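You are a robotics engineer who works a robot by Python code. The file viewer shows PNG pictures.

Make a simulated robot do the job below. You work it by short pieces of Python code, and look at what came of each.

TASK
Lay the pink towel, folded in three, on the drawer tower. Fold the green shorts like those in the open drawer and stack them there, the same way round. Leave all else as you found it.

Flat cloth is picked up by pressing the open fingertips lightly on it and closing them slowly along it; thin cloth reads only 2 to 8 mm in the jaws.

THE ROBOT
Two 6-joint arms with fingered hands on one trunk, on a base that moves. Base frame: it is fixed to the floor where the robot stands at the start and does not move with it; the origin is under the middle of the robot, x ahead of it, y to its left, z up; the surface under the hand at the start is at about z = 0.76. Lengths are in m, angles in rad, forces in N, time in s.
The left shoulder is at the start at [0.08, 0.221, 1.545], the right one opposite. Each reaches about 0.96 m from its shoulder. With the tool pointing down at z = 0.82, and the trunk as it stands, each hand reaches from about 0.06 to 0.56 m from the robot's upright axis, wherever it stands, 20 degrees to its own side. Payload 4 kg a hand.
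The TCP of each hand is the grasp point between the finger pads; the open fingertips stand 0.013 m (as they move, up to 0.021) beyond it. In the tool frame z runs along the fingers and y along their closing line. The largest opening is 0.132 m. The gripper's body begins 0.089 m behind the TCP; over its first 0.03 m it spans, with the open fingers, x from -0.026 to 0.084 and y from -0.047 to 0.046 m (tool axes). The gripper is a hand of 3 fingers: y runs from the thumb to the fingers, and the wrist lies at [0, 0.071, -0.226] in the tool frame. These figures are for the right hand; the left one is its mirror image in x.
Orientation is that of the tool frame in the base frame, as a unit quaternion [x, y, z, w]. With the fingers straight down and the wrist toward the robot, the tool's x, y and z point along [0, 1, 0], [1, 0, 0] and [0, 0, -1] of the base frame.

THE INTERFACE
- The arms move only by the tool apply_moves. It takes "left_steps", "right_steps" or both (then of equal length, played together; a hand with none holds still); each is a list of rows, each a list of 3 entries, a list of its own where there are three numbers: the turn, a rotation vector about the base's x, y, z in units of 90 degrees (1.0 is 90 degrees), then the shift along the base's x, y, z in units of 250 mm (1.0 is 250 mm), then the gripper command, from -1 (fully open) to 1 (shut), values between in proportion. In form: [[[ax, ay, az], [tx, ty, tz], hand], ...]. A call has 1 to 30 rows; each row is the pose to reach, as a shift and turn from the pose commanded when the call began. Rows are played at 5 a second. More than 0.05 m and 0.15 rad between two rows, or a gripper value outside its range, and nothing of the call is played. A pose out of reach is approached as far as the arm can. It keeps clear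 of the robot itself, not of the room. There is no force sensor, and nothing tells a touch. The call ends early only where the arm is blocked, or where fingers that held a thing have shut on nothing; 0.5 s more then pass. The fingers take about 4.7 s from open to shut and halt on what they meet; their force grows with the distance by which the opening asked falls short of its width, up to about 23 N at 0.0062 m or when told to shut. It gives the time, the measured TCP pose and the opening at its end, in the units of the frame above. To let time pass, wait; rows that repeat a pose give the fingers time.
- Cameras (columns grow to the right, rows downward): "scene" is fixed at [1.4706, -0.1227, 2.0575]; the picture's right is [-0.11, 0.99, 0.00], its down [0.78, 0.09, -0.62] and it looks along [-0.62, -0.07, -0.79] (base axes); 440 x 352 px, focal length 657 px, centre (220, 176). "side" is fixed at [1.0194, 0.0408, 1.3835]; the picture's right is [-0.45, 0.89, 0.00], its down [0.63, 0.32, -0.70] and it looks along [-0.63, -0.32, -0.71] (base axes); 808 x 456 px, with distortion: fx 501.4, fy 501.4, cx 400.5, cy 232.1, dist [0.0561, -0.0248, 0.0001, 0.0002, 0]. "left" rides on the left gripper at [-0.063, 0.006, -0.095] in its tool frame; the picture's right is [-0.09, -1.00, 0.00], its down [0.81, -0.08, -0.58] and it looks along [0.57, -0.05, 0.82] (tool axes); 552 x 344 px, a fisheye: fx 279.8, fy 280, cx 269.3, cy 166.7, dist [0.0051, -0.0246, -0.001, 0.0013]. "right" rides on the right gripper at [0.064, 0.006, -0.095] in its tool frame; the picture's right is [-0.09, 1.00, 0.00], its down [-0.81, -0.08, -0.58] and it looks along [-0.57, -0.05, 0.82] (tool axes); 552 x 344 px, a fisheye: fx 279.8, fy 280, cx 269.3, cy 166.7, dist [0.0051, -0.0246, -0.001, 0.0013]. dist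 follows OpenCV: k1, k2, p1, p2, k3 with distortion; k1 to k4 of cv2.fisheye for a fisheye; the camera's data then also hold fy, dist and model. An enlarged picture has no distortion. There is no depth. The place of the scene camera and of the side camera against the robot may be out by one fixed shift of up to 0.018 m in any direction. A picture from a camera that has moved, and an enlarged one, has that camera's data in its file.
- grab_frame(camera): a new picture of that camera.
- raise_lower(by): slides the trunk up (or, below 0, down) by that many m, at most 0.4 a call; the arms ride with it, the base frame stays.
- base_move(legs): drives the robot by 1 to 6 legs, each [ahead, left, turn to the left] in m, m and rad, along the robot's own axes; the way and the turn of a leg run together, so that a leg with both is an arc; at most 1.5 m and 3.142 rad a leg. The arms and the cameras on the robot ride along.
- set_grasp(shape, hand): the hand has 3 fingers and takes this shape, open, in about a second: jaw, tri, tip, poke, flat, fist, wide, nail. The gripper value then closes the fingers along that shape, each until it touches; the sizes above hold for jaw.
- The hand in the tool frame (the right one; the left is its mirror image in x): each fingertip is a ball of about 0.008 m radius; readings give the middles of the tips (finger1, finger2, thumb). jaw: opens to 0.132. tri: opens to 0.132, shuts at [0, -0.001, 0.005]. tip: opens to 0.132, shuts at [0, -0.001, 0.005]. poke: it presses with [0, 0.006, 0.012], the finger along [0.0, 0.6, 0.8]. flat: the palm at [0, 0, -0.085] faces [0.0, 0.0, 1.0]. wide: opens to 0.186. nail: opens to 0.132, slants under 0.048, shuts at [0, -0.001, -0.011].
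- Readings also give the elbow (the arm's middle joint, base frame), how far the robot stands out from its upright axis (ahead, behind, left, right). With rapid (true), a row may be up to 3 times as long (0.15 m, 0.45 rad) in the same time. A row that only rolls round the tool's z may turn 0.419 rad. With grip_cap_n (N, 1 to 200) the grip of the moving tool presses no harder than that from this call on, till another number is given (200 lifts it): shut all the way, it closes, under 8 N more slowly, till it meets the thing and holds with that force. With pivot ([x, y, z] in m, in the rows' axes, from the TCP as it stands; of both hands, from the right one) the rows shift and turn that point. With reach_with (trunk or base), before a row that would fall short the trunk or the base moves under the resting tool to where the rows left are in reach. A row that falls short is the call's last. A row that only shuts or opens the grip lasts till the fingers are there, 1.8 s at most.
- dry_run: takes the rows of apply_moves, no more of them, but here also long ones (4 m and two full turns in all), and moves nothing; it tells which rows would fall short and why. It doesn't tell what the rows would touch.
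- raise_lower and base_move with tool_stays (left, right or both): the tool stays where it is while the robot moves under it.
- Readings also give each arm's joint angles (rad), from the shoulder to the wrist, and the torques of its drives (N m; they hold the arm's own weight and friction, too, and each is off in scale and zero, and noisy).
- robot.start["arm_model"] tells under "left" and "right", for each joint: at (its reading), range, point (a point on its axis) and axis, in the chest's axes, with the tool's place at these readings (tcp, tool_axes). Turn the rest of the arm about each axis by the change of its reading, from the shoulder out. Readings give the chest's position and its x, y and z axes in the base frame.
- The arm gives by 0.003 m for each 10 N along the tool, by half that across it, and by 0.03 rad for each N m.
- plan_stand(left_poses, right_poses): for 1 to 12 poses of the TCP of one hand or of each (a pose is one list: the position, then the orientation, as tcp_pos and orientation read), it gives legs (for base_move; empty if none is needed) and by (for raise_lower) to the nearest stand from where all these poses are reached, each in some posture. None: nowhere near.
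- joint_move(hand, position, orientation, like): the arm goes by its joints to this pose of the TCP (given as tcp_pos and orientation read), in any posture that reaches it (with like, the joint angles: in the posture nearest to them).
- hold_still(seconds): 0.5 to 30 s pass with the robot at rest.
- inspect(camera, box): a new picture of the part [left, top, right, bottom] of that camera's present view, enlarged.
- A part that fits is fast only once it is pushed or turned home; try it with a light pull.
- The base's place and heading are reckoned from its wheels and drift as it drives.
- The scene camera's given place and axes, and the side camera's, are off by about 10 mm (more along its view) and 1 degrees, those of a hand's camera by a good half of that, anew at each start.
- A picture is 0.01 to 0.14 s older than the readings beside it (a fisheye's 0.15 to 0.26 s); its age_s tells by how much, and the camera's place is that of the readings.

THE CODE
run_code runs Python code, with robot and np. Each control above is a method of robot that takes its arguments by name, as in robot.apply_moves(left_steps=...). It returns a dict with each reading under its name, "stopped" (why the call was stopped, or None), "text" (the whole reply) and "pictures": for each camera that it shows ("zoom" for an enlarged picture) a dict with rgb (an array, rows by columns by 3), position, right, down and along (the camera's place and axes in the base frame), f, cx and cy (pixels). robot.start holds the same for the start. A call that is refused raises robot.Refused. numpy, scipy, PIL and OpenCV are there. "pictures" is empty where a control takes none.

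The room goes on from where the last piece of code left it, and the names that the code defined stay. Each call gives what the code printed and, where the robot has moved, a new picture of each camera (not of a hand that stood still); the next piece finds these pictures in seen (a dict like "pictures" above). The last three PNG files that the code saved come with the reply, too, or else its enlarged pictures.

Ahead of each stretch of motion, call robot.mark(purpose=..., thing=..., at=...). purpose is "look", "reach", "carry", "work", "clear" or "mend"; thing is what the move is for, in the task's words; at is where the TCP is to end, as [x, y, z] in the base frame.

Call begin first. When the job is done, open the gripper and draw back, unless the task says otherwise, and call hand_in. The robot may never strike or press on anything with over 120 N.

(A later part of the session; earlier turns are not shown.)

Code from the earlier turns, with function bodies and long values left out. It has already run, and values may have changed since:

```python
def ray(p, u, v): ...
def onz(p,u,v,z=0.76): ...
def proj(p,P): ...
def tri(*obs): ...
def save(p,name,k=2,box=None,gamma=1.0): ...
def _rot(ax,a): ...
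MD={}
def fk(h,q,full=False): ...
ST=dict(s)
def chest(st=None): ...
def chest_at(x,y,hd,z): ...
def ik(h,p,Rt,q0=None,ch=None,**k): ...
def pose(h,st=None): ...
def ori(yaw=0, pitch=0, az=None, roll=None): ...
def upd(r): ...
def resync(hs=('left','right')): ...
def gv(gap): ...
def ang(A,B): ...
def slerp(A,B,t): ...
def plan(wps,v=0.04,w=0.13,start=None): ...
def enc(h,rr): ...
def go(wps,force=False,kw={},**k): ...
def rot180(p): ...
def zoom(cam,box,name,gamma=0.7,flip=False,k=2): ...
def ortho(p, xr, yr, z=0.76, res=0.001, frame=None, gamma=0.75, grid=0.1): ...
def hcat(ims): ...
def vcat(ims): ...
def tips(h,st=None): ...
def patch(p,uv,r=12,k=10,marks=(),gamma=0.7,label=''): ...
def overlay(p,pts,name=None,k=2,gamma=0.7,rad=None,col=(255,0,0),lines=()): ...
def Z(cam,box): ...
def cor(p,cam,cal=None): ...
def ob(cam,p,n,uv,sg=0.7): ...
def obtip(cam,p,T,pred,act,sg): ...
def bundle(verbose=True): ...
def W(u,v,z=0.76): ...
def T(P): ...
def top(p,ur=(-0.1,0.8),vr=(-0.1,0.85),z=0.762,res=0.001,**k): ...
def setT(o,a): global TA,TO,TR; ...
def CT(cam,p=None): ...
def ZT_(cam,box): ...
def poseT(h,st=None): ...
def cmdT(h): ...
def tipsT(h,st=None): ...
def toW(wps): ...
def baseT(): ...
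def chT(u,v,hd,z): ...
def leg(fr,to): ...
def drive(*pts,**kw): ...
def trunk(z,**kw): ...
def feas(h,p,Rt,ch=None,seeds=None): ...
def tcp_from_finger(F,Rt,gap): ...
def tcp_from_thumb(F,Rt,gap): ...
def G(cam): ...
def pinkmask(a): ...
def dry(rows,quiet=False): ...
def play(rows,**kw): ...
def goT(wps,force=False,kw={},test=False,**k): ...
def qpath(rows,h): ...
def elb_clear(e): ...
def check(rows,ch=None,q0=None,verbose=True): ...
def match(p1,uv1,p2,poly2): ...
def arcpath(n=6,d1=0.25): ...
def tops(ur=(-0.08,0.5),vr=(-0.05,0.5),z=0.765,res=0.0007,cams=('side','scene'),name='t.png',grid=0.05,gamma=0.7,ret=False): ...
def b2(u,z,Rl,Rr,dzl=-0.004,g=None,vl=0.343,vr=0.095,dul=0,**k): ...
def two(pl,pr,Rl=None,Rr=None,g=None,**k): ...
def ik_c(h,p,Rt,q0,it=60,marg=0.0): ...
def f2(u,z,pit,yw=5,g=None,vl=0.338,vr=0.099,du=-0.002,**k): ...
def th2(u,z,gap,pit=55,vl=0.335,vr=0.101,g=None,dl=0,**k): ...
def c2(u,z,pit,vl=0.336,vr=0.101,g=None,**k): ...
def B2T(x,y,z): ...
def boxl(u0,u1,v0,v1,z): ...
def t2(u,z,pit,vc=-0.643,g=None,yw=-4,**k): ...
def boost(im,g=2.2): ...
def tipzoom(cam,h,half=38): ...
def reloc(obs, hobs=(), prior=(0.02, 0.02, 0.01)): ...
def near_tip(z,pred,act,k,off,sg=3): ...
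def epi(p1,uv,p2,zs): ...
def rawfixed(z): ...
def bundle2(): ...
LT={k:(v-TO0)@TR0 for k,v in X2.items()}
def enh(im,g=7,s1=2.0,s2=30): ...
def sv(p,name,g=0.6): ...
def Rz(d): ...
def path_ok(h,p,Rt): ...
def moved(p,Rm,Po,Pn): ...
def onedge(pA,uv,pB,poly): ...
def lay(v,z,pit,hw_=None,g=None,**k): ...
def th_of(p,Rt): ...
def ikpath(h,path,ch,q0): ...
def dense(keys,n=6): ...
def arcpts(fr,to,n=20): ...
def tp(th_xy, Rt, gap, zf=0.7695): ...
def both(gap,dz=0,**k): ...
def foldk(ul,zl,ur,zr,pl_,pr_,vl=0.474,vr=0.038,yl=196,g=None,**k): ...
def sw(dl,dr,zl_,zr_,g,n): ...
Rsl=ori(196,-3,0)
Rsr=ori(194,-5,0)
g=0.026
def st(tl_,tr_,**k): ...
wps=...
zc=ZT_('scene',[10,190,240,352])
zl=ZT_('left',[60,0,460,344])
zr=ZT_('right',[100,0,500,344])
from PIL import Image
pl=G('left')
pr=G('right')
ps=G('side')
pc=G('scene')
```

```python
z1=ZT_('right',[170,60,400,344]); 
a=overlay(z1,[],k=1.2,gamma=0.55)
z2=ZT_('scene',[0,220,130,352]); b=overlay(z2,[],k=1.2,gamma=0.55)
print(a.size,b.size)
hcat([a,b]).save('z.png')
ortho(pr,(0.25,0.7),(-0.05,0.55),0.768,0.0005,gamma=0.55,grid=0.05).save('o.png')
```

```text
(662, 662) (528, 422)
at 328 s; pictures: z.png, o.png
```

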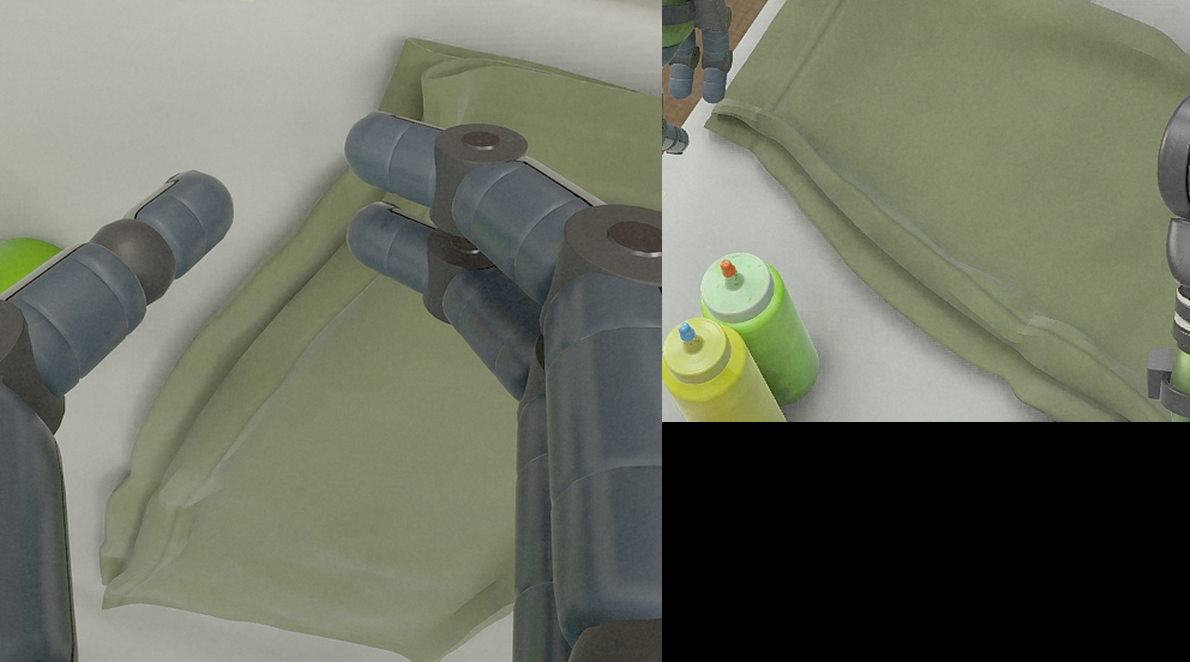

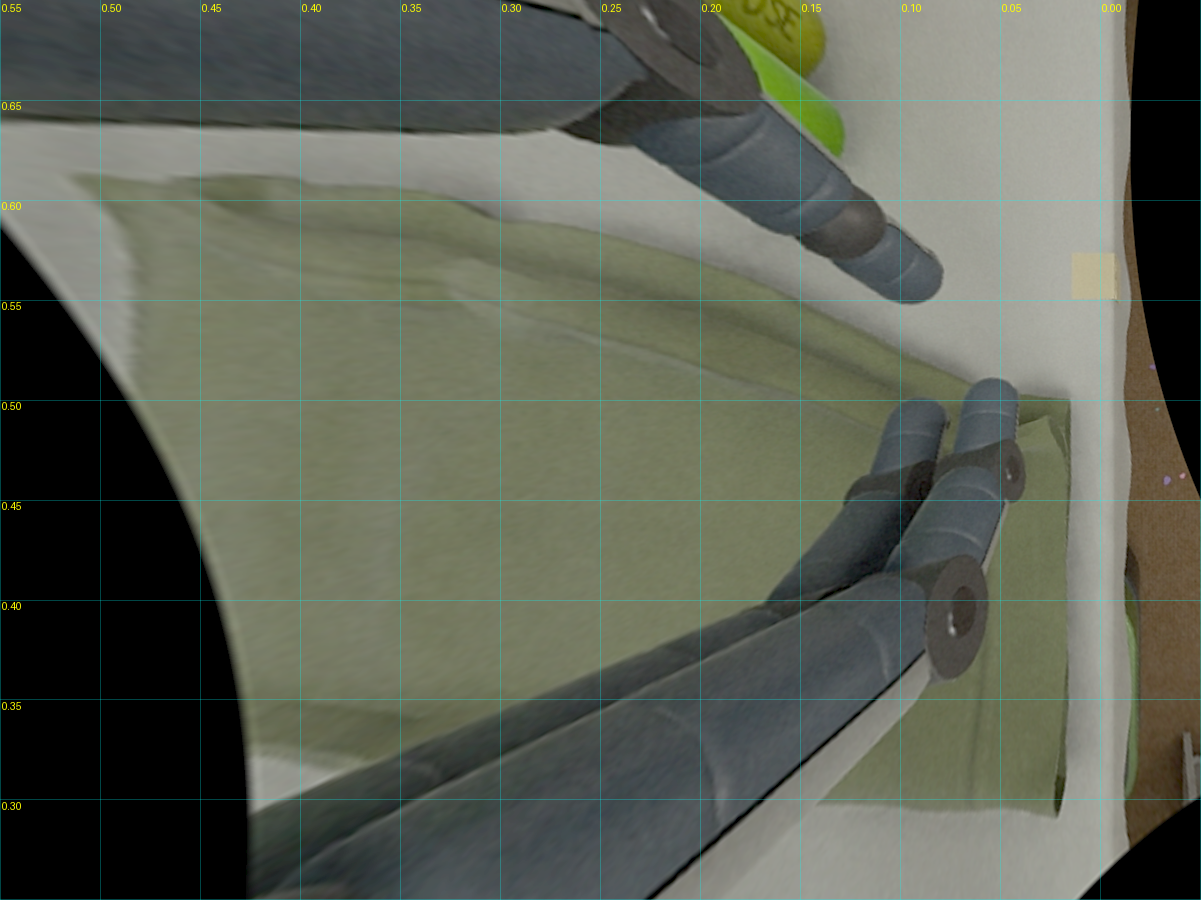

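```python
def oriV(h,pitch=0,tilt=17,hd=90,yaw=0):
    # fingers-far, wrists splayed outward by tilt, then pitched forward
    s=1 if h=='left' else -1
    R0=ori(yaw,0,0)                       # heading 0
    R1=_rot([1,0,0],np.radians(-s*tilt))@R0   # wrist leans outward
    R2=_rot([0,1,0],np.radians(-pitch))@R1
    return Rz(hd)@R2
print(oriV('left',0,17,0)[:,2],oriV('left',30,0,0)[:,2],ori(0,30,0)[:,2])
print(ST['left_joint angles'],ST['right_joint angles'],ST['chest position'])
print([k for k in ST.keys()])
seedL=[-0.5,0.2,0,1.6,0,1.0,0]; seedR=[0.5,0.2,0,1.6,0,1.0,0]
for bv in (-0.33,-0.29):
  for cz in (1.40,1.46,1.52,1.58):
    ch=chT(0.385,bv,90,cz)
    for h,u0,sd in (('left',0.33,seedL),('right',0.475,seedR)):
        keys=[((u0,0.045,0.85),oriV(h,5)),((u0,0.045,0.772),oriV(h,8)),((u0-0.015,-0.05,0.85),oriV(h,8)),((u0-0.04,-0.15,0.98),oriV(h,8)),((u0-0.04,-0.02,1.0),oriV(h,5)),((u0-0.04,0.10,0.92),oriV(h,0)),((u0-0.04,0.18,0.80),oriV(h,0)),((u0-0.04,0.23,0.80),oriV(h,8))]
        print(bv,cz,h,ikpath(h,dense(keys),ch,sd))
```

```text
[ 0.     -0.2924 -0.9563] [ 0.5    0.    -0.866] [ 0.5    0.    -0.866]
[0.002, 0.735, 0.0, 0.785, -0.281, -0.7, -2.709] [-0.012, 0.407, 0.0, 1.349, 0.183, -0.969, 2.85] [0.193, -0.2944, 1.3697]
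['stopped', 'text', 'time', 'left_tcp_pos', 'left_orientation', 'left_finger_gap', 'left_shape', 'left_fingertips', 'left_joint angles', 'left_joint torques', 'left_elbow', 'right_tcp_pos', 'right_orientation', 'right_finger_gap', 'right_shape', 'right_fingertips', 'right_joint angles', 'right_joint torques', 'right_elbow', 'trunk travel left (down, up)', 'robot x, y, heading', 'stands out', 'chest position', 'chest axes', 'pictures', 'arm_model', "left joints allow a turn about the tool's z of", "right joints allow a turn about the tool's z of", 'right hand out of reach, approached as far as the arm can', 'cut short', 'stopped in row 3 (left hand)']
-0.33 1.4 left (43, 0.0, 0.14, 0.2, array([-0.35, -0.17,  0.  ,  1.89, -2.65,  2.01, -2.72]), array([-0.14,  0.4 ,  0.  ,  1.11, -2.8 ,  2.01, -3.  ]))
-0.33 1.4 right (43, 0.0, 0.134, 0.17, array([-0.25, -0.22,  0.  ,  1.91, -2.7 ,  2.01, -2.84]), array([-0.2 ,  0.43,  0.  ,  1.08, -2.77,  2.01, -3.  ]))
-0.33 1.46 left (36, 0.0, 0.139, 0.16, array([-0.32, -0.11,  0.  ,  1.7 , -2.68,  2.01, -2.81]), array([-0.16,  0.42,  0.  ,  0.97, -2.82,  1.9 , -3.  ]))
-0.33 1.46 right (36, 0.0, 0.134, 0.15, array([-0.22, -0.15,  0.  ,  1.72, -2.74,  2.01, -2.93]), array([-0.22,  0.46,  0.  ,  0.89, -2.79,  1.85, -3.  ]))
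-0.33 1.52 left (27, 0.0, 0.138, 0.15, array([-0.29, -0.04,  0.  ,  1.5 , -2.72,  1.99, -2.91]), array([-0.18,  0.47,  0.  ,  0.72, -2.85,  1.69, -3.  ]))
-0.33 1.52 right (31, 0.0, 0.135, 0.15, array([-0.19, -0.07,  0.  ,  1.52, -2.77,  2.01, -3.  ]), array([-0.24,  0.52,  0.  ,  0.63, -2.81,  1.63, -3.  ]))
-0.33 1.58 left (29, 0.0, 0.136, 0.14, array([-0.29,  0.02,  0.  ,  1.26, -2.74,  1.82, -2.99]), array([-0.2 ,  0.45,  0.  ,  0.63, -2.86,  1.53, -3.  ]))
-0.33 1.58 right (31, 0.0, 0.138, 0.15, array([-0.22, -0.02,  0.  ,  1.31, -2.78,  1.85, -3.  ]), array([-0.26,  0.48,  0.  ,  0.57, -2.83,  1.49, -3.  ]))
-0.29 1.4 left (43, 0.0, 0.139, 0.16, array([-0.4 , -0.27,  0.  ,  1.99, -2.63,  2.01, -2.67]), array([-0.15,  0.27,  0.  ,  1.28, -2.79,  2.01, -3.  ]))
-0.29 1.4 right (43, 0.0, 0.133, 0.15, array([-0.29, -0.33,  0.  ,  2.02, -2.69,  2.01, -2.8 ]), array([-0.22,  0.3 ,  0.  ,  1.25, -2.75,  2.01, -2.96]))
-0.29 1.46 left (33, 0.0, 0.138, 0.14, array([-0.35, -0.2 ,  0.  ,  1.8 , -2.66,  2.01, -2.77]), array([-0.16,  0.3 ,  0.  ,  1.14, -2.81,  1.96, -3.  ]))
-0.29 1.46 right (26, 0.0, 0.133, 0.13, array([-0.25, -0.25,  0.  ,  1.83, -2.72,  2.01, -2.9 ]), array([-0.22,  0.33,  0.  ,  1.07, -2.78,  1.91, -3.  ]))
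-0.29 1.52 left (24, 0.0, 0.137, 0.14, array([-0.32, -0.14,  0.  ,  1.6 , -2.7 ,  1.98, -2.87]), array([-0.19,  0.34,  0.  ,  0.91, -2.83,  1.76, -3.  ]))
-0.29 1.52 right (26, 0.0, 0.135, 0.15, array([-0.21, -0.17,  0.  ,  1.63, -2.76,  2.01, -2.99]), array([-0.25,  0.39,  0.  ,  0.82, -2.8 ,  1.71, -3.  ]))
-0.29 1.58 left (24, 0.0, 0.135, 0.15, array([-0.32, -0.09,  0.  ,  1.37, -2.72,  1.81, -2.95]), array([-0.22,  0.42,  0.  ,  0.62, -2.86,  1.53, -3.  ]))
-0.29 1.58 right (28, 0.0, 0.138, 0.15, array([-0.23, -0.12,  0.  ,  1.41, -2.77,  1.85, -3.  ]), array([-0.28,  0.46,  0.  ,  0.55, -2.81,  1.48, -3.  ]))
at 328 s; pictures: none, as the robot has not moved
```

```python
seedL=[-0.2,0.0,0,1.6,0,-1.0,0]; seedR=[-0.2,0.0,0,1.6,0,-1.0,0]
for bv in (-0.33,-0.29,-0.26):
  for cz in (1.34,1.40,1.46,1.52,1.58):
    ch=chT(0.385,bv,90,cz)
    for h,u0,sd in (('left',0.33,seedL),('right',0.475,seedR)):
        keys=[((u0,0.045,0.85),oriV(h,5)),((u0,0.045,0.772),oriV(h,8)),((u0-0.015,-0.05,0.85),oriV(h,8)),((u0-0.04,-0.15,0.98),oriV(h,8)),((u0-0.04,-0.02,1.0),oriV(h,5)),((u0-0.04,0.10,0.92),oriV(h,0)),((u0-0.04,0.18,0.80),oriV(h,0)),((u0-0.04,0.23,0.80),oriV(h,8))]
        print(bv,cz,h,ikpath(h,dense(keys),ch,sd),[int(feas(h,p,Rt,ch,[sd])[0]) for p,Rt in keys])
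```

```text
-0.33 1.34 left (43, 0.0, 0.14, 0.22, array([-0.39, -0.23,  0.  ,  2.06,  0.53, -2.01,  0.53]), array([-0.13,  0.4 ,  0.  ,  1.19,  0.36, -2.01,  0.11])) [0, 0, 0, 0, 0, 0, 0, 0]
-0.33 1.34 right (43, 0.0, 0.134, 0.2, array([-0.29, -0.29,  0.  ,  2.1 ,  0.48, -2.01,  0.4 ]), array([-0.21,  0.42,  0.  ,  1.18,  0.4 , -2.01,  0.2 ])) [0, 0, 0, 0, 0, 0, 0, 0]
-0.33 1.4 left (43, 0.0, 0.14, 0.2, array([-0.35, -0.17,  0.  ,  1.89,  0.5 , -2.01,  0.43]), array([-0.12,  0.42,  0.  ,  1.08,  0.33, -2.01,  0.06])) [0, 0, 0, 0, 0, 0, 0, 0]
-0.33 1.4 right (43, 0.0, 0.134, 0.17, array([-0.25, -0.22,  0.  ,  1.91,  0.44, -2.01,  0.31]), array([-0.2 ,  0.43,  0.  ,  1.08,  0.37, -2.01,  0.15])) [0, 0, 0, 0, 0, 0, 0, 0]
-0.33 1.46 left (29, 0.0, 0.139, 0.16, array([-0.32, -0.11,  0.  ,  1.7 ,  0.46, -2.01,  0.33]), array([-0.12,  0.46,  0.  ,  0.87,  0.3 , -1.87,  0.  ])) [0, 1, 0, 0, 0, 0, 0, 1]
-0.33 1.46 right (30, 0.0, 0.134, 0.15, array([-0.22, -0.15,  0.  ,  1.72,  0.41, -2.01,  0.21]), array([-0.2 ,  0.49,  0.  ,  0.83,  0.34, -1.83,  0.07])) [0, 1, 0, 0, 0, 0, 1, 1]
-0.33 1.52 left (18, 0.0, 0.137, 0.3, array([-0.29, -0.04,  0.  ,  1.5 ,  0.43, -1.99,  0.24]), array([-0.12,  0.65,  0.  ,  0.33,  0.29, -1.54, -0.1 ])) [1, 1, 1, 0, 0, 0, 1, 0]
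-0.33 1.52 right (18, 0.0, 0.136, 0.38, array([-0.19, -0.07,  0.  ,  1.52,  0.37, -2.01,  0.13]), array([-0.2 ,  0.66,  0.  ,  0.33,  0.33, -1.51, -0.04])) [0, 1, 1, 1, 0, 0, 1, 0]
-0.33 1.58 left (20, 0.0, 0.136, 0.27, array([-0.29,  0.02,  0.  ,  1.26,  0.4 , -1.82,  0.16]), array([-0.12,  0.58,  0.  ,  0.33,  0.29, -1.41, -0.11])) [1, 1, 1, 1, 0, 0, 0, 0]
-0.33 1.58 right (18, 0.0, 0.138, 0.32, array([-0.18, -0.01,  0.  ,  1.29,  0.35, -1.85,  0.06]), array([-0.2 ,  0.59,  0.  ,  0.33,  0.33, -1.39, -0.05])) [1, 1, 1, 1, 0, 0, 0, 0]
-0.29 1.34 left (43, 0.0, 0.141, 0.14, array([-0.44, -0.33,  0.  ,  2.16,  0.55, -2.01,  0.58]), array([-0.15,  0.21,  0.  ,  1.44,  0.38, -2.01,  0.16])) [0, 0, 0, 0, 0, 0, 0, 0]
-0.29 1.34 right (43, 0.0, 0.132, 0.14, array([-0.34, -0.39,  0.  ,  2.2 ,  0.49, -2.01,  0.45]), array([-0.24,  0.25,  0.  ,  1.42,  0.43, -2.01,  0.26])) [0, 0, 0, 0, 0, 0, 0, 0]
-0.29 1.4 left (43, 0.0, 0.139, 0.16, array([-0.4 , -0.27,  0.  ,  1.99,  0.51, -2.01,  0.47]), array([-0.14,  0.27,  0.  ,  1.26,  0.35, -2.01,  0.09])) [0, 0, 0, 0, 0, 0, 0, 0]
-0.29 1.4 right (43, 0.0, 0.133, 0.15, array([-0.29, -0.33,  0.  ,  2.02,  0.45, -2.01,  0.35]), array([-0.22,  0.3 ,  0.  ,  1.25,  0.39, -2.01,  0.18])) [0, 0, 0, 0, 0, 0, 0, 0]
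-0.29 1.46 left (29, 0.0, 0.138, 0.14, array([-0.35, -0.2 ,  0.  ,  1.8 ,  0.48, -2.01,  0.37]), array([-0.13,  0.31,  0.  ,  1.09,  0.32, -1.94,  0.04])) [0, 1, 1, 0, 0, 0, 0, 1]
-0.29 1.46 right (26, 0.0, 0.133, 0.13, array([-0.25, -0.25,  0.  ,  1.83,  0.42, -2.01,  0.25]), array([-0.21,  0.34,  0.  ,  1.06,  0.36, -1.9 ,  0.12])) [0, 1, 1, 0, 0, 0, 0, 1]
-0.29 1.52 left (16, 0.0, 0.137, 0.19, array([-0.32, -0.14,  0.  ,  1.6 ,  0.44, -1.98,  0.27]), array([-0.13,  0.41,  0.  ,  0.76,  0.3 , -1.72, -0.04])) [1, 1, 1, 1, 0, 0, 1, 1]
-0.29 1.52 right (14, 0.0, 0.135, 0.2, array([-0.21, -0.17,  0.  ,  1.63,  0.38, -2.01,  0.15]), array([-0.21,  0.44,  0.  ,  0.71,  0.34, -1.67,  0.03])) [0, 1, 1, 1, 0, 0, 1, 1]
-0.29 1.58 left (18, 0.0, 0.135, 0.27, array([-0.32, -0.09,  0.  ,  1.37,  0.42, -1.81,  0.19]), array([-0.13,  0.55,  0.  ,  0.33,  0.3 , -1.41, -0.12])) [1, 1, 1, 1, 0, 0, 0, 0]
-0.29 1.58 right (16, 0.0, 0.138, 0.29, array([-0.2 , -0.11,  0.  ,  1.4 ,  0.36, -1.85,  0.08]), array([-0.22,  0.56,  0.  ,  0.33,  0.34, -1.39, -0.05])) [1, 1, 1, 1, 0, 0, 0, 0]
-0.26 1.34 left (43, 0.0, 0.14, 0.12, array([-0.49, -0.39,  0.  ,  2.23,  0.56, -2.01,  0.63]), array([-0.17,  0.1 ,  0.  ,  1.59,  0.39, -2.01,  0.19])) [0, 0, 0, 0, 0, 0, 0, 0]
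-0.26 1.34 right (43, 0.0, 0.134, 0.14, array([-0.38, -0.46,  0.  ,  2.26,  0.5 , -2.01,  0.49]), array([-0.26,  0.14,  0.  ,  1.56,  0.44, -2.01,  0.29])) [0, 0, 0, 0, 0, 0, 0, 0]
-0.26 1.4 left (42, 0.0, 0.139, 0.14, array([-0.44, -0.34,  0.  ,  2.05,  0.53, -2.01,  0.51]), array([-0.15,  0.17,  0.  ,  1.4 ,  0.36, -2.01,  0.12])) [0, 0, 0, 0, 0, 0, 0, 0]
-0.26 1.4 right (43, 0.0, 0.131, 0.13, array([-0.32, -0.4 ,  0.  ,  2.08,  0.46, -2.01,  0.38]), array([-0.24,  0.2 ,  0.  ,  1.38,  0.4 , -2.01,  0.22])) [0, 0, 0, 0, 0, 0, 0, 0]
-0.26 1.46 left (26, 0.0, 0.138, 0.13, array([-0.39, -0.27,  0.  ,  1.87,  0.49, -2.01,  0.4 ]), array([-0.14,  0.22,  0.  ,  1.23,  0.33, -1.98,  0.06])) [0, 1, 1, 0, 0, 0, 0, 1]
-0.26 1.46 right (22, 0.0, 0.132, 0.14, array([-0.27, -0.32,  0.  ,  1.89,  0.43, -2.01,  0.27]), array([-0.23,  0.24,  0.  ,  1.19,  0.37, -1.94,  0.14])) [0, 1, 1, 1, 0, 0, 0, 1]
-0.26 1.52 left (15, 0.0, 0.137, 0.16, array([-0.35, -0.21,  0.  ,  1.67,  0.46, -1.96,  0.3 ]), array([-0.14,  0.29,  0.  ,  0.94,  0.3 , -1.78, -0.01])) [1, 1, 1, 1, 0, 0, 1, 1]
-0.26 1.52 right (13, 0.0, 0.134, 0.16, array([-0.23, -0.24,  0.  ,  1.7 ,  0.39, -2.  ,  0.17]), array([-0.23,  0.32,  0.  ,  0.9 ,  0.35, -1.73,  0.07])) [1, 1, 1, 1, 0, 0, 1, 1]
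-0.26 1.58 left (10, 0.0, 0.135, 0.3, array([-0.35, -0.16,  0.  ,  1.45,  0.43, -1.8 ,  0.22]), array([-0.14,  0.5 ,  0.  ,  0.37,  0.3 , -1.44, -0.12])) [1, 1, 1, 1, 0, 0, 1, 1]
-0.26 1.58 right (9, 0.0, 0.138, 0.36, array([-0.23, -0.19,  0.  ,  1.47,  0.37, -1.84,  0.1 ]), array([-0.23,  0.53,  0.  ,  0.33,  0.35, -1.39, -0.06])) [1, 1, 1, 1, 0, 0, 1, 0]
at 328 s; pictures: none, as the robot has not moved
```

```python
for bv in (-0.30,-0.28,-0.26):
  for cz in (1.52,1.55):
    ch=chT(0.40,bv,90,cz)
    for h,u0,sd in (('left',0.33,seedL),('right',0.472,seedR)):
        keys=[((u0,0.03,0.86),oriV(h,14)),((u0,0.045,0.772),oriV(h,8)),((u0-0.015,-0.05,0.85),oriV(h,10)),((u0-0.04,-0.15,0.98),oriV(h,14)),((u0-0.04,-0.02,1.0),oriV(h,25)),((u0-0.04,0.10,0.92),oriV(h,20)),((u0-0.04,0.18,0.80),oriV(h,6)),((u0-0.04,0.23,0.80),oriV(h,12))]
        print(bv,cz,h,ikpath(h,dense(keys),ch,sd),[int(feas(h,p,Rt,ch,[sd])[0]) for p,Rt in keys])
# retraction at the present stand with chest 1.54
b=baseT(); ch=chT(b[0],b[1],b[2],1.54)
for h,s in (('left',1),('right',-1)):
    p0,R0=poseT(h); p0=p0+[0,0,0.17]
    keys=[(p0,R0),((b[0]+0.55,b[1]+s*0.2,0.96),ori(-85,18,0)),((b[0]+0.33,b[1]+s*0.08,0.87),oriV(h,16,17,0))]
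    print(h,ikpath(h,dense(keys,10),ch,ST[h+'_joint angles']))
```

```text
-0.3 1.52 left (0, 0.0, 0.127, 0.21, array([-0.31, -0.26,  0.  ,  1.76,  0.38, -1.87,  0.22]), array([-0.1 ,  0.37,  0.  ,  0.83,  0.27, -1.69, -0.07])) [1, 1, 1, 1, 1, 1, 1, 1]
-0.3 1.52 right (0, 0.05, 0.138, 0.22, array([-0.3 , -0.26,  0.  ,  1.76,  0.37, -1.87,  0.2 ]), array([-0.25,  0.43,  0.  ,  0.74,  0.34, -1.61,  0.05])) [1, 1, 1, 1, 1, 1, 1, 1]
-0.3 1.55 left (0, 0.06, 0.126, 0.26, array([-0.31, -0.24,  0.  ,  1.65,  0.37, -1.79,  0.19]), array([-0.1 ,  0.46,  0.  ,  0.58,  0.27, -1.53, -0.12])) [1, 1, 1, 1, 1, 1, 1, 1]
-0.3 1.55 right (0, 0.14, 0.14, 0.29, array([-0.3 , -0.24,  0.  ,  1.66,  0.36, -1.79,  0.17]), array([-0.25,  0.56,  0.  ,  0.4 ,  0.35, -1.41, -0.02])) [1, 1, 1, 1, 1, 1, 1, 1]
-0.28 1.52 left (0, 0.0, 0.126, 0.19, array([-0.34, -0.31,  0.  ,  1.8 ,  0.38, -1.85,  0.24]), array([-0.1 ,  0.29,  0.  ,  0.94,  0.28, -1.72, -0.06])) [1, 1, 1, 1, 1, 1, 1, 1]
-0.28 1.52 right (0, 0.07, 0.136, 0.2, array([-0.32, -0.31,  0.  ,  1.8 ,  0.38, -1.86,  0.22]), array([-0.26,  0.35,  0.  ,  0.87,  0.35, -1.65,  0.08])) [1, 1, 1, 1, 1, 1, 1, 1]
-0.28 1.55 left (0, 0.08, 0.126, 0.23, array([-0.34, -0.29,  0.  ,  1.69,  0.38, -1.77,  0.21]), array([-0.1 ,  0.36,  0.  ,  0.74,  0.27, -1.59, -0.09])) [1, 1, 1, 1, 1, 1, 1, 1]
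-0.28 1.55 right (0, 0.16, 0.137, 0.25, array([-0.32, -0.29,  0.  ,  1.7 ,  0.37, -1.78,  0.19]), array([-0.26,  0.43,  0.  ,  0.64,  0.35, -1.51,  0.02])) [1, 1, 1, 1, 1, 1, 1, 1]
-0.26 1.52 left (0, 0.02, 0.127, 0.18, array([-0.37, -0.36,  0.  ,  1.83,  0.39, -1.83,  0.26]), array([-0.11,  0.23,  0.  ,  1.04,  0.28, -1.75, -0.05])) [1, 1, 1, 1, 1, 1, 1, 1]
-0.26 1.52 right (0, 0.1, 0.137, 0.18, array([-0.35, -0.36,  0.  ,  1.84,  0.39, -1.84,  0.24]), array([-0.27,  0.27,  0.  ,  0.97,  0.36, -1.68,  0.1 ])) [1, 1, 1, 1, 1, 1, 1, 1]
-0.26 1.55 left (0, 0.1, 0.127, 0.2, array([-0.37, -0.34,  0.  ,  1.73,  0.38, -1.75,  0.23]), array([-0.11,  0.28,  0.  ,  0.87,  0.28, -1.63, -0.08])) [1, 1, 1, 1, 1, 1, 1, 1]
-0.26 1.55 right (0, 0.18, 0.138, 0.22, array([-0.35, -0.34,  0.  ,  1.73,  0.38, -1.76,  0.21]), array([-0.27,  0.34,  0.  ,  0.78,  0.35, -1.56,  0.05])) [1, 1, 1, 1, 1, 1, 1, 1]
left (0, 0.01, 0.138, 0.19, array([ 0.  ,  0.75,  0.  ,  0.75, -0.29, -0.69, -2.7 ]), array([-0.28, -0.29,  0.  ,  1.75,  0.35, -1.82,  0.17]))
right (0, 0.16, 0.134, 0.18, array([-0.01,  0.41,  0.  ,  1.33,  0.19, -0.96,  2.84]), array([-0.29, -0.28,  0.  ,  1.74,  0.35, -1.82,  0.16]))
at 328 s; pictures: none, as the robot has not moved
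```

```python
robot.mark(purpose='reach',thing='green shorts (waistband)',at=W(0.472,0.045,0.772).tolist())
trunk(1.55)
b=baseT()
wps=[two((b[0]+0.55,b[1]+0.2,0.95),(b[0]+0.55,b[1]-0.2,0.95),ori(-85,18,0),ori(-85,18,0),gv(0.04),w=0.145),
     two((b[0]+0.31,b[1]+0.085,0.87),(b[0]+0.31,b[1]-0.085,0.87),oriV('left',14,17,b[2]),oriV('right',14,17,b[2]),gv(0.045),w=0.145)]
r=goT(wps)
print(ST['stands out'])
```

```text
chest [0.1931, -0.2944, 1.5503] None
left 21 rows; bad [] 0 maxjump 0.2 margin 0.02 elbow 0.136 q [-0.27 -0.3   0.    1.74  0.35 -1.82  0.15]
right 21 rows; bad [] 0 maxjump 0.19 margin 0.18 elbow 0.131 q [-0.27 -0.3   0.    1.74  0.36 -1.82  0.16]
left [0.1357 0.3249 0.8719] err [-0.0012 -0.0003  0.0019] 0.004 gap 0.0439 t 335.3 tips(tool) [[-0.0124, 0.03, 0.0047], [0.0116, 0.0304, 0.0051], [0.0003, -0.0312, 0.0036]]
right [0.1361 0.1556 0.8709] err [-0.0008  0.0003  0.0009] 0.006 gap 0.0419 t 335.3 tips(tool) [[0.0121, 0.0298, 0.0062], [-0.0118, 0.0289, 0.0064], [-0.0005, -0.0313, 0.0043]]
[0.39, 0.29, 0.31, 0.31]
at 335 s; pictures: scene, right, left, side
```

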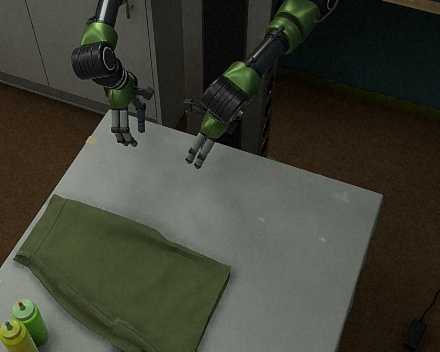

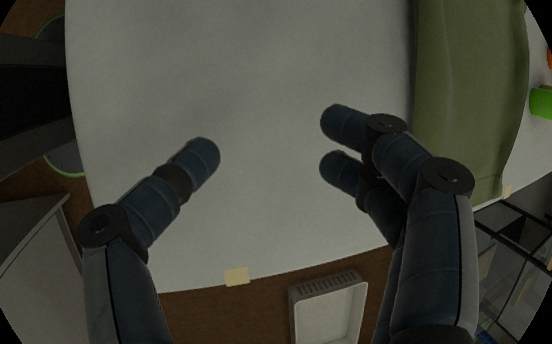

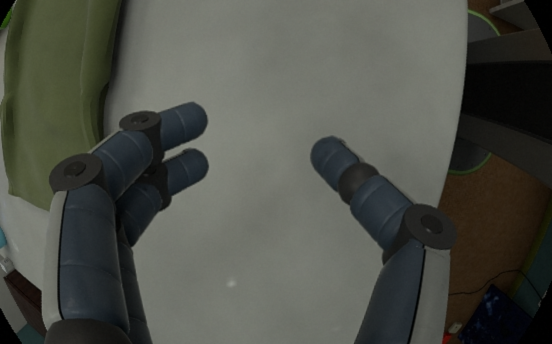

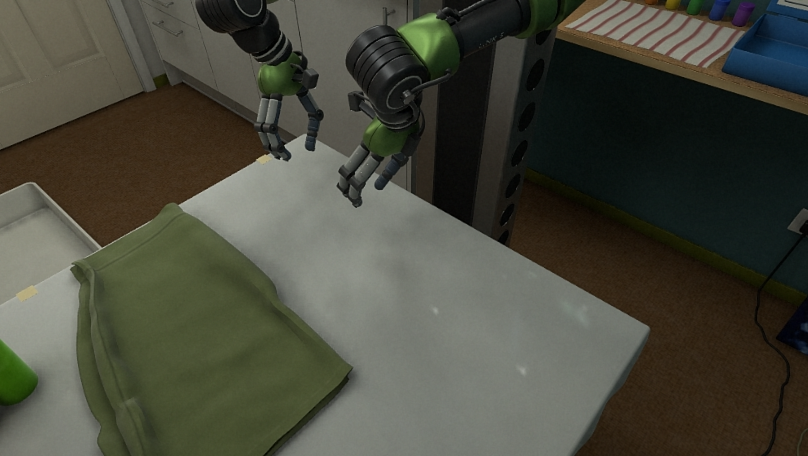

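```python
ps_=tops((0.25,0.68),(-0.05,0.55),0.766,0.0007,name='t0.png')
b=baseT(); route=[(-0.12,-0.06,25),(0.10,-0.26,60),(0.40,-0.285,90)]
cur=b; mind=9
for p in route:
    A=arcpts(cur,p); mind=min(mind,np.hypot(A[:,0]-0.19,A[:,1]-0.09).min()); print(A[:,0].min(),A[:,1].min()); cur=np.array(p,float)
print('leg clearance',mind)
if mind>0.333:
    r=drive(*route)
```

```text
-0.17389310712091635 -0.06
-0.12 -0.26
0.1 -0.29420521636740204
leg clearance 0.3410844605742695
base [ 0.4056 -0.2876 90.205 ] stopped None t 341.1
at 341 s; pictures: scene, right, left, side, t0.png
```

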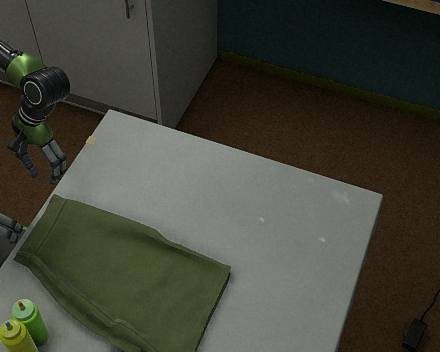

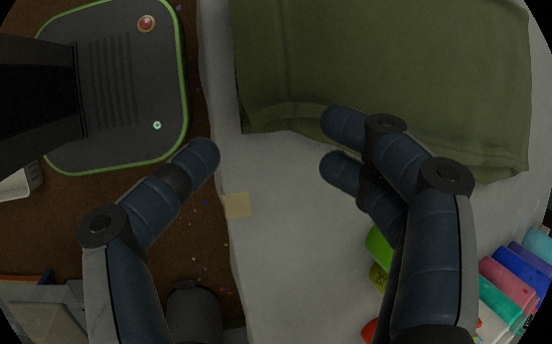

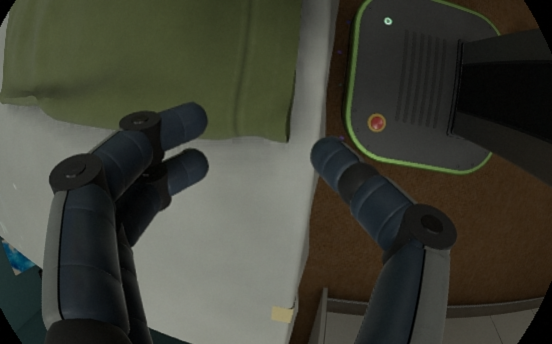

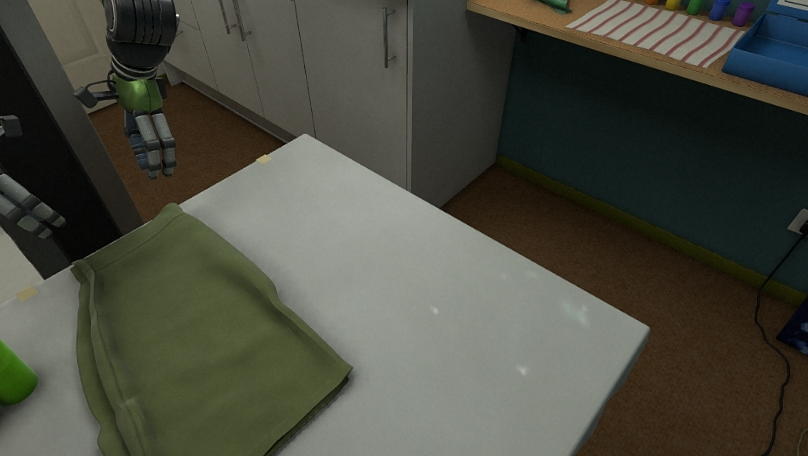

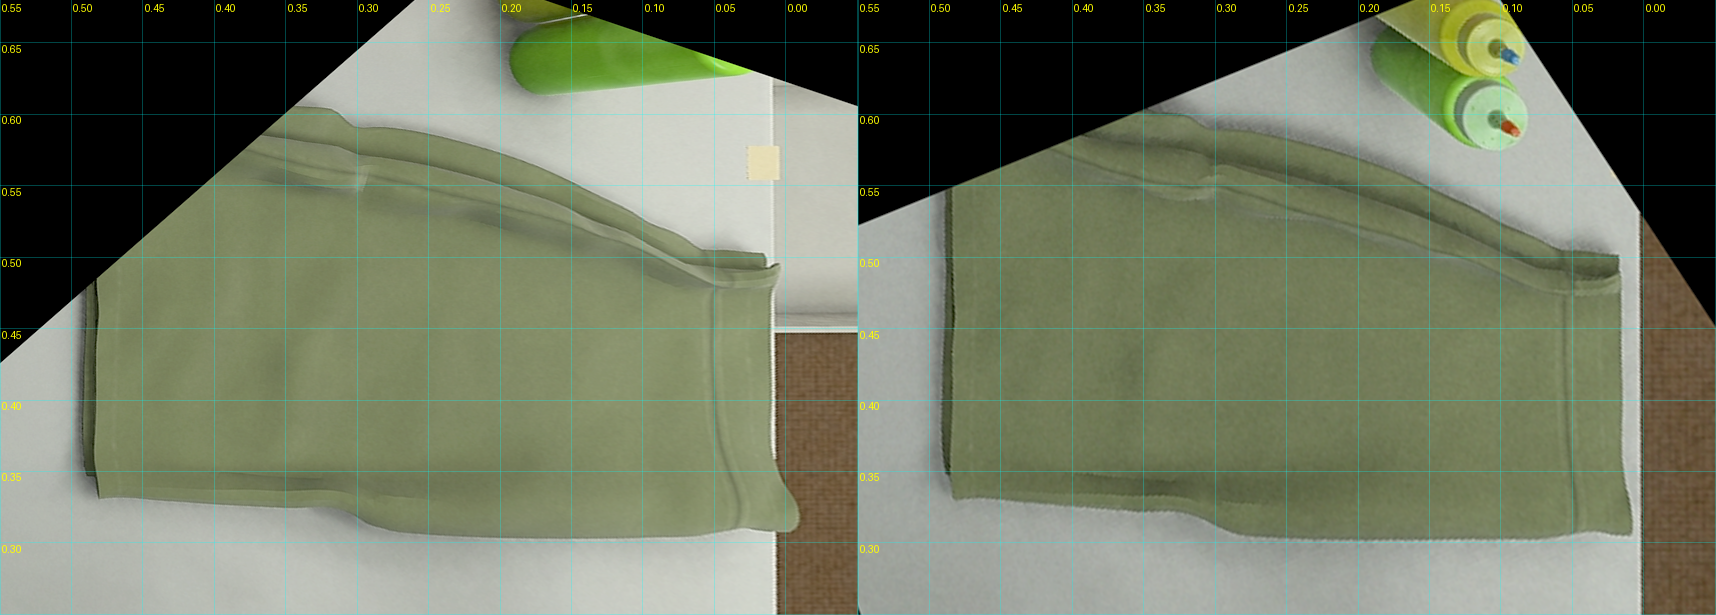

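```python
print(LT)
gs=G('side');gc=G('scene');Tp=np.vstack([tipsT('left'),tipsT('right')]); print(Tp)
zs=[tipzoom('side','left'),tipzoom('side','right'),tipzoom('scene','left',30),tipzoom('scene','right',30)]
ims=[overlay(z,Tp,k=480/z['rgb'].shape[1],rad=0.008,gamma=0.55) for z in zs if z is not None]
print([ (z['rgb'].shape, 480/z['rgb'].shape[1]) for z in zs if z is not None]); hcat(ims).save('z.png')
pl=G('left');pr=G('right')
LP=[np.array(v) for v in (LT.values() if isinstance(LT,dict) else LT)]
edge=[[(0,0.75,0.76),(0,0,0.76),(1.5,0,0.76)]]
hcat([overlay(pl,LP,k=1.75,lines=edge),overlay(pr,LP,k=1.75,lines=edge)]).save('h.png')
```

```text
{'K1': array([0.2966, 0.4161, 0.7682]), 'K2': array([0.269 , 0.5184, 0.7724]), 'NL': array([-0.0019,  0.7573,  0.7582]), 'NR': array([-0.0007, -0.0007,  0.7596]), 'bk': array([ 0.3505, -1.2865,  0.1406]), 'g': array([0.6394, 0.1648, 0.9109]), 'pk': array([1.3166, 0.3317, 0.9134]), 's1': array([0.1814, 0.505 , 0.76  ]), 's2': array([0.1812, 0.6561, 0.7596]), 'so': array([1.5441, 0.2602, 0.9424]), 't1': array([0.1164, 0.0081, 0.7604]), 't2': array([0.5666, 0.0094, 0.7598]), 'te': array([0.7999, 0.3644, 0.9371])}
[[ 0.3311  0.052   0.8778]
 [ 0.3083  0.0542  0.8708]
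 [ 0.3186 -0.0067  0.8606]
 [ 0.4743  0.0532  0.8764]
 [ 0.4972  0.0539  0.8693]
 [ 0.4865 -0.0057  0.8597]]
[((455, 808, 3), 0.594059405940594), ((455, 808, 3), 0.594059405940594), ((352, 440, 3), 1.0909090909090908), ((352, 440, 3), 1.0909090909090908)]
at 341 s; pictures: z.png, h.png
```

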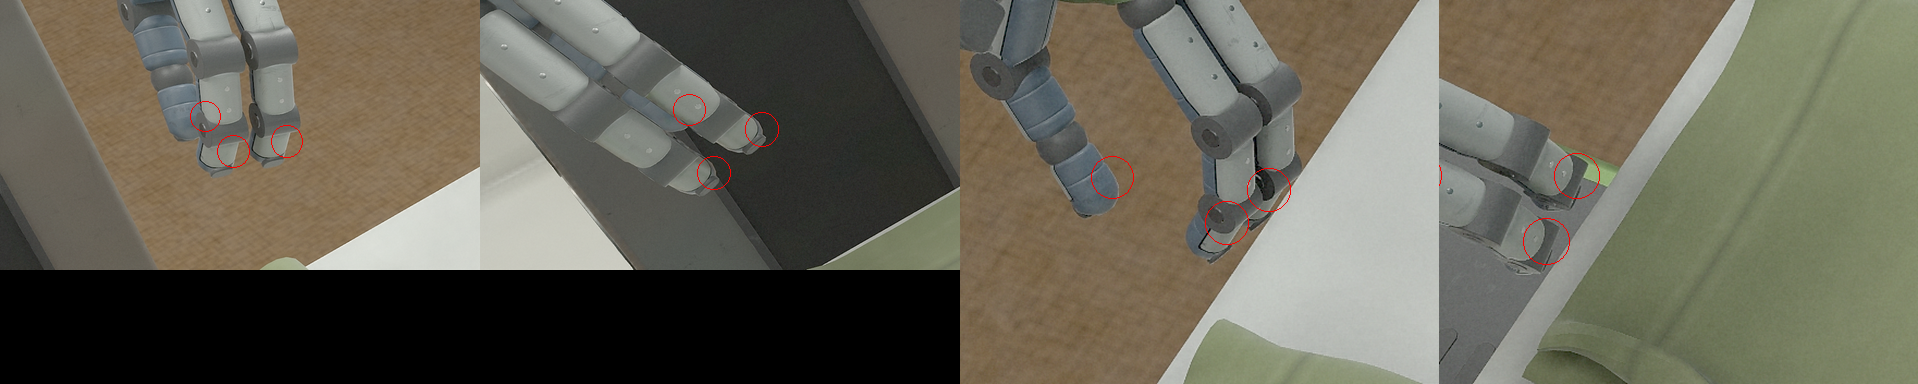

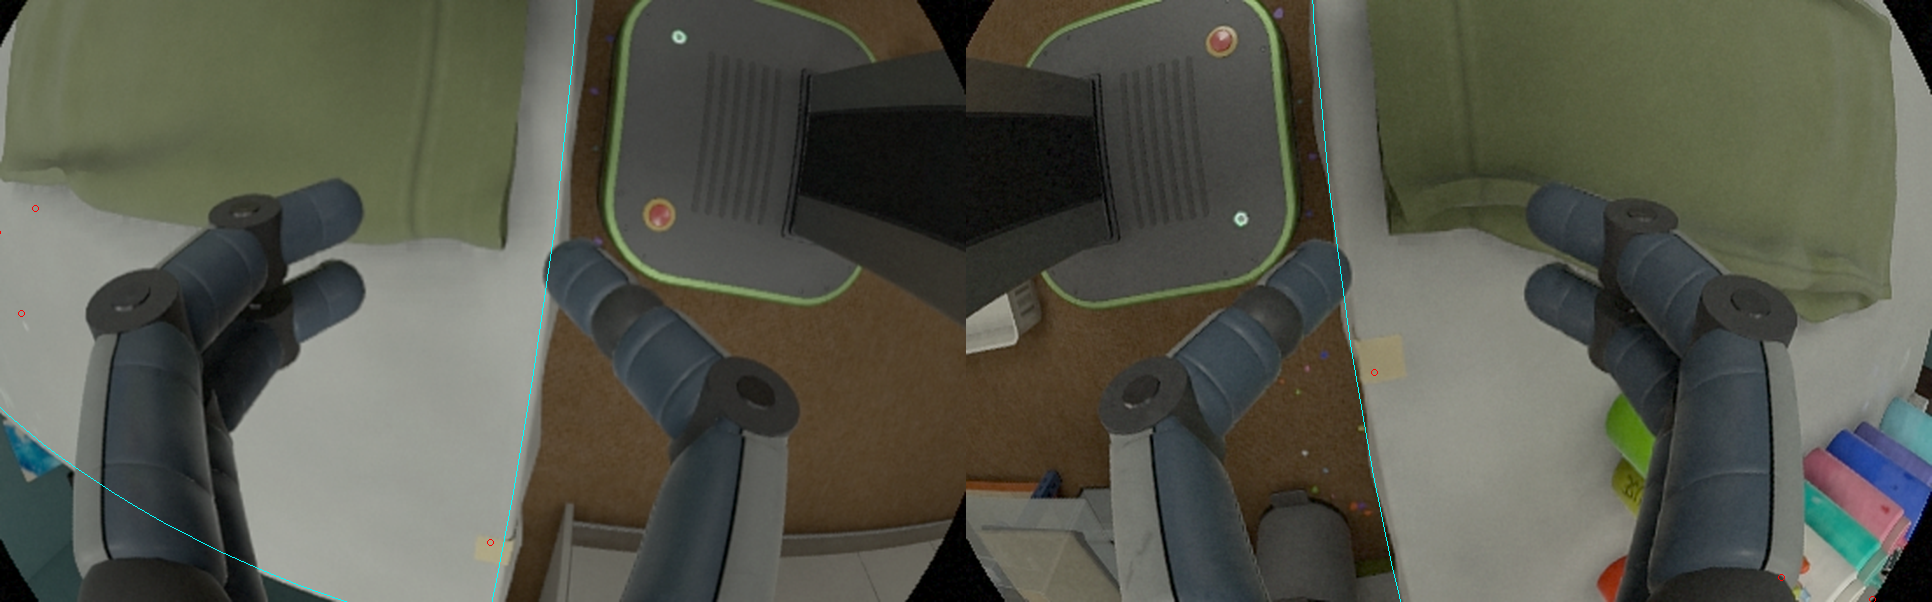

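```python
k1=0.594059405940594;k2=1.0909090909090908
obs=[near_tip(zs[0],(233,151),(219,155),k1,np.array([0,0]),5),near_tip(zs[0],(287,141),(272,146),k1,np.array([0,0]),5),near_tip(zs[0],(205,116),(186,122),k1,np.array([0,0]),5),
     near_tip(zs[1],(714,172),(695,176),k1,np.array([480,0]),6),near_tip(zs[1],(762,129),(744,133),k1,np.array([480,0]),6),
     near_tip(zs[2],(1112,177),(1094,190),k2,np.array([960,0]),3),near_tip(zs[3],(1546,241),(1525,250),k2,np.array([1440,0]),6),near_tip(zs[3],(1577,176),(1556,184),k2,np.array([1440,0]),6)]
hobs=[(pl,LT['t1'],np.array([494,551])/1.75,2),(pr,LT['t2'],np.array([1382-966,359])/1.75,1.5)]
reloc(obs,hobs,prior=(0.02,0.02,0.02))
pl=G('left');pr=G('right')
hcat([overlay(pl,LP,k=1.75,lines=edge),overlay(pr,LP,k=1.75,lines=edge)]).save('h.png')
hcat([ortho(pl,(0.26,0.54),(-0.04,0.14),0.764,0.0004,grid=0.02,gamma=0.6),ortho(pr,(0.26,0.54),(-0.04,0.14),0.764,0.0004,grid=0.02,gamma=0.6)]).save('o.png')
zl=ZT_('left',[200,40,340,170]); zr=ZT_('right',[190,40,340,170])
hcat([overlay(zl,[],k=1.5,gamma=0.55),overlay(zr,[],k=1.5,gamma=0.55)]).save('z.png')
```

```text
shift [ 0.0035 -0.0033 -0.009 ] rms 0.6585368653571831 base [ 0.4092 -0.291  89.688 ]
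at 341 s; pictures: h.png, o.png, z.png
```

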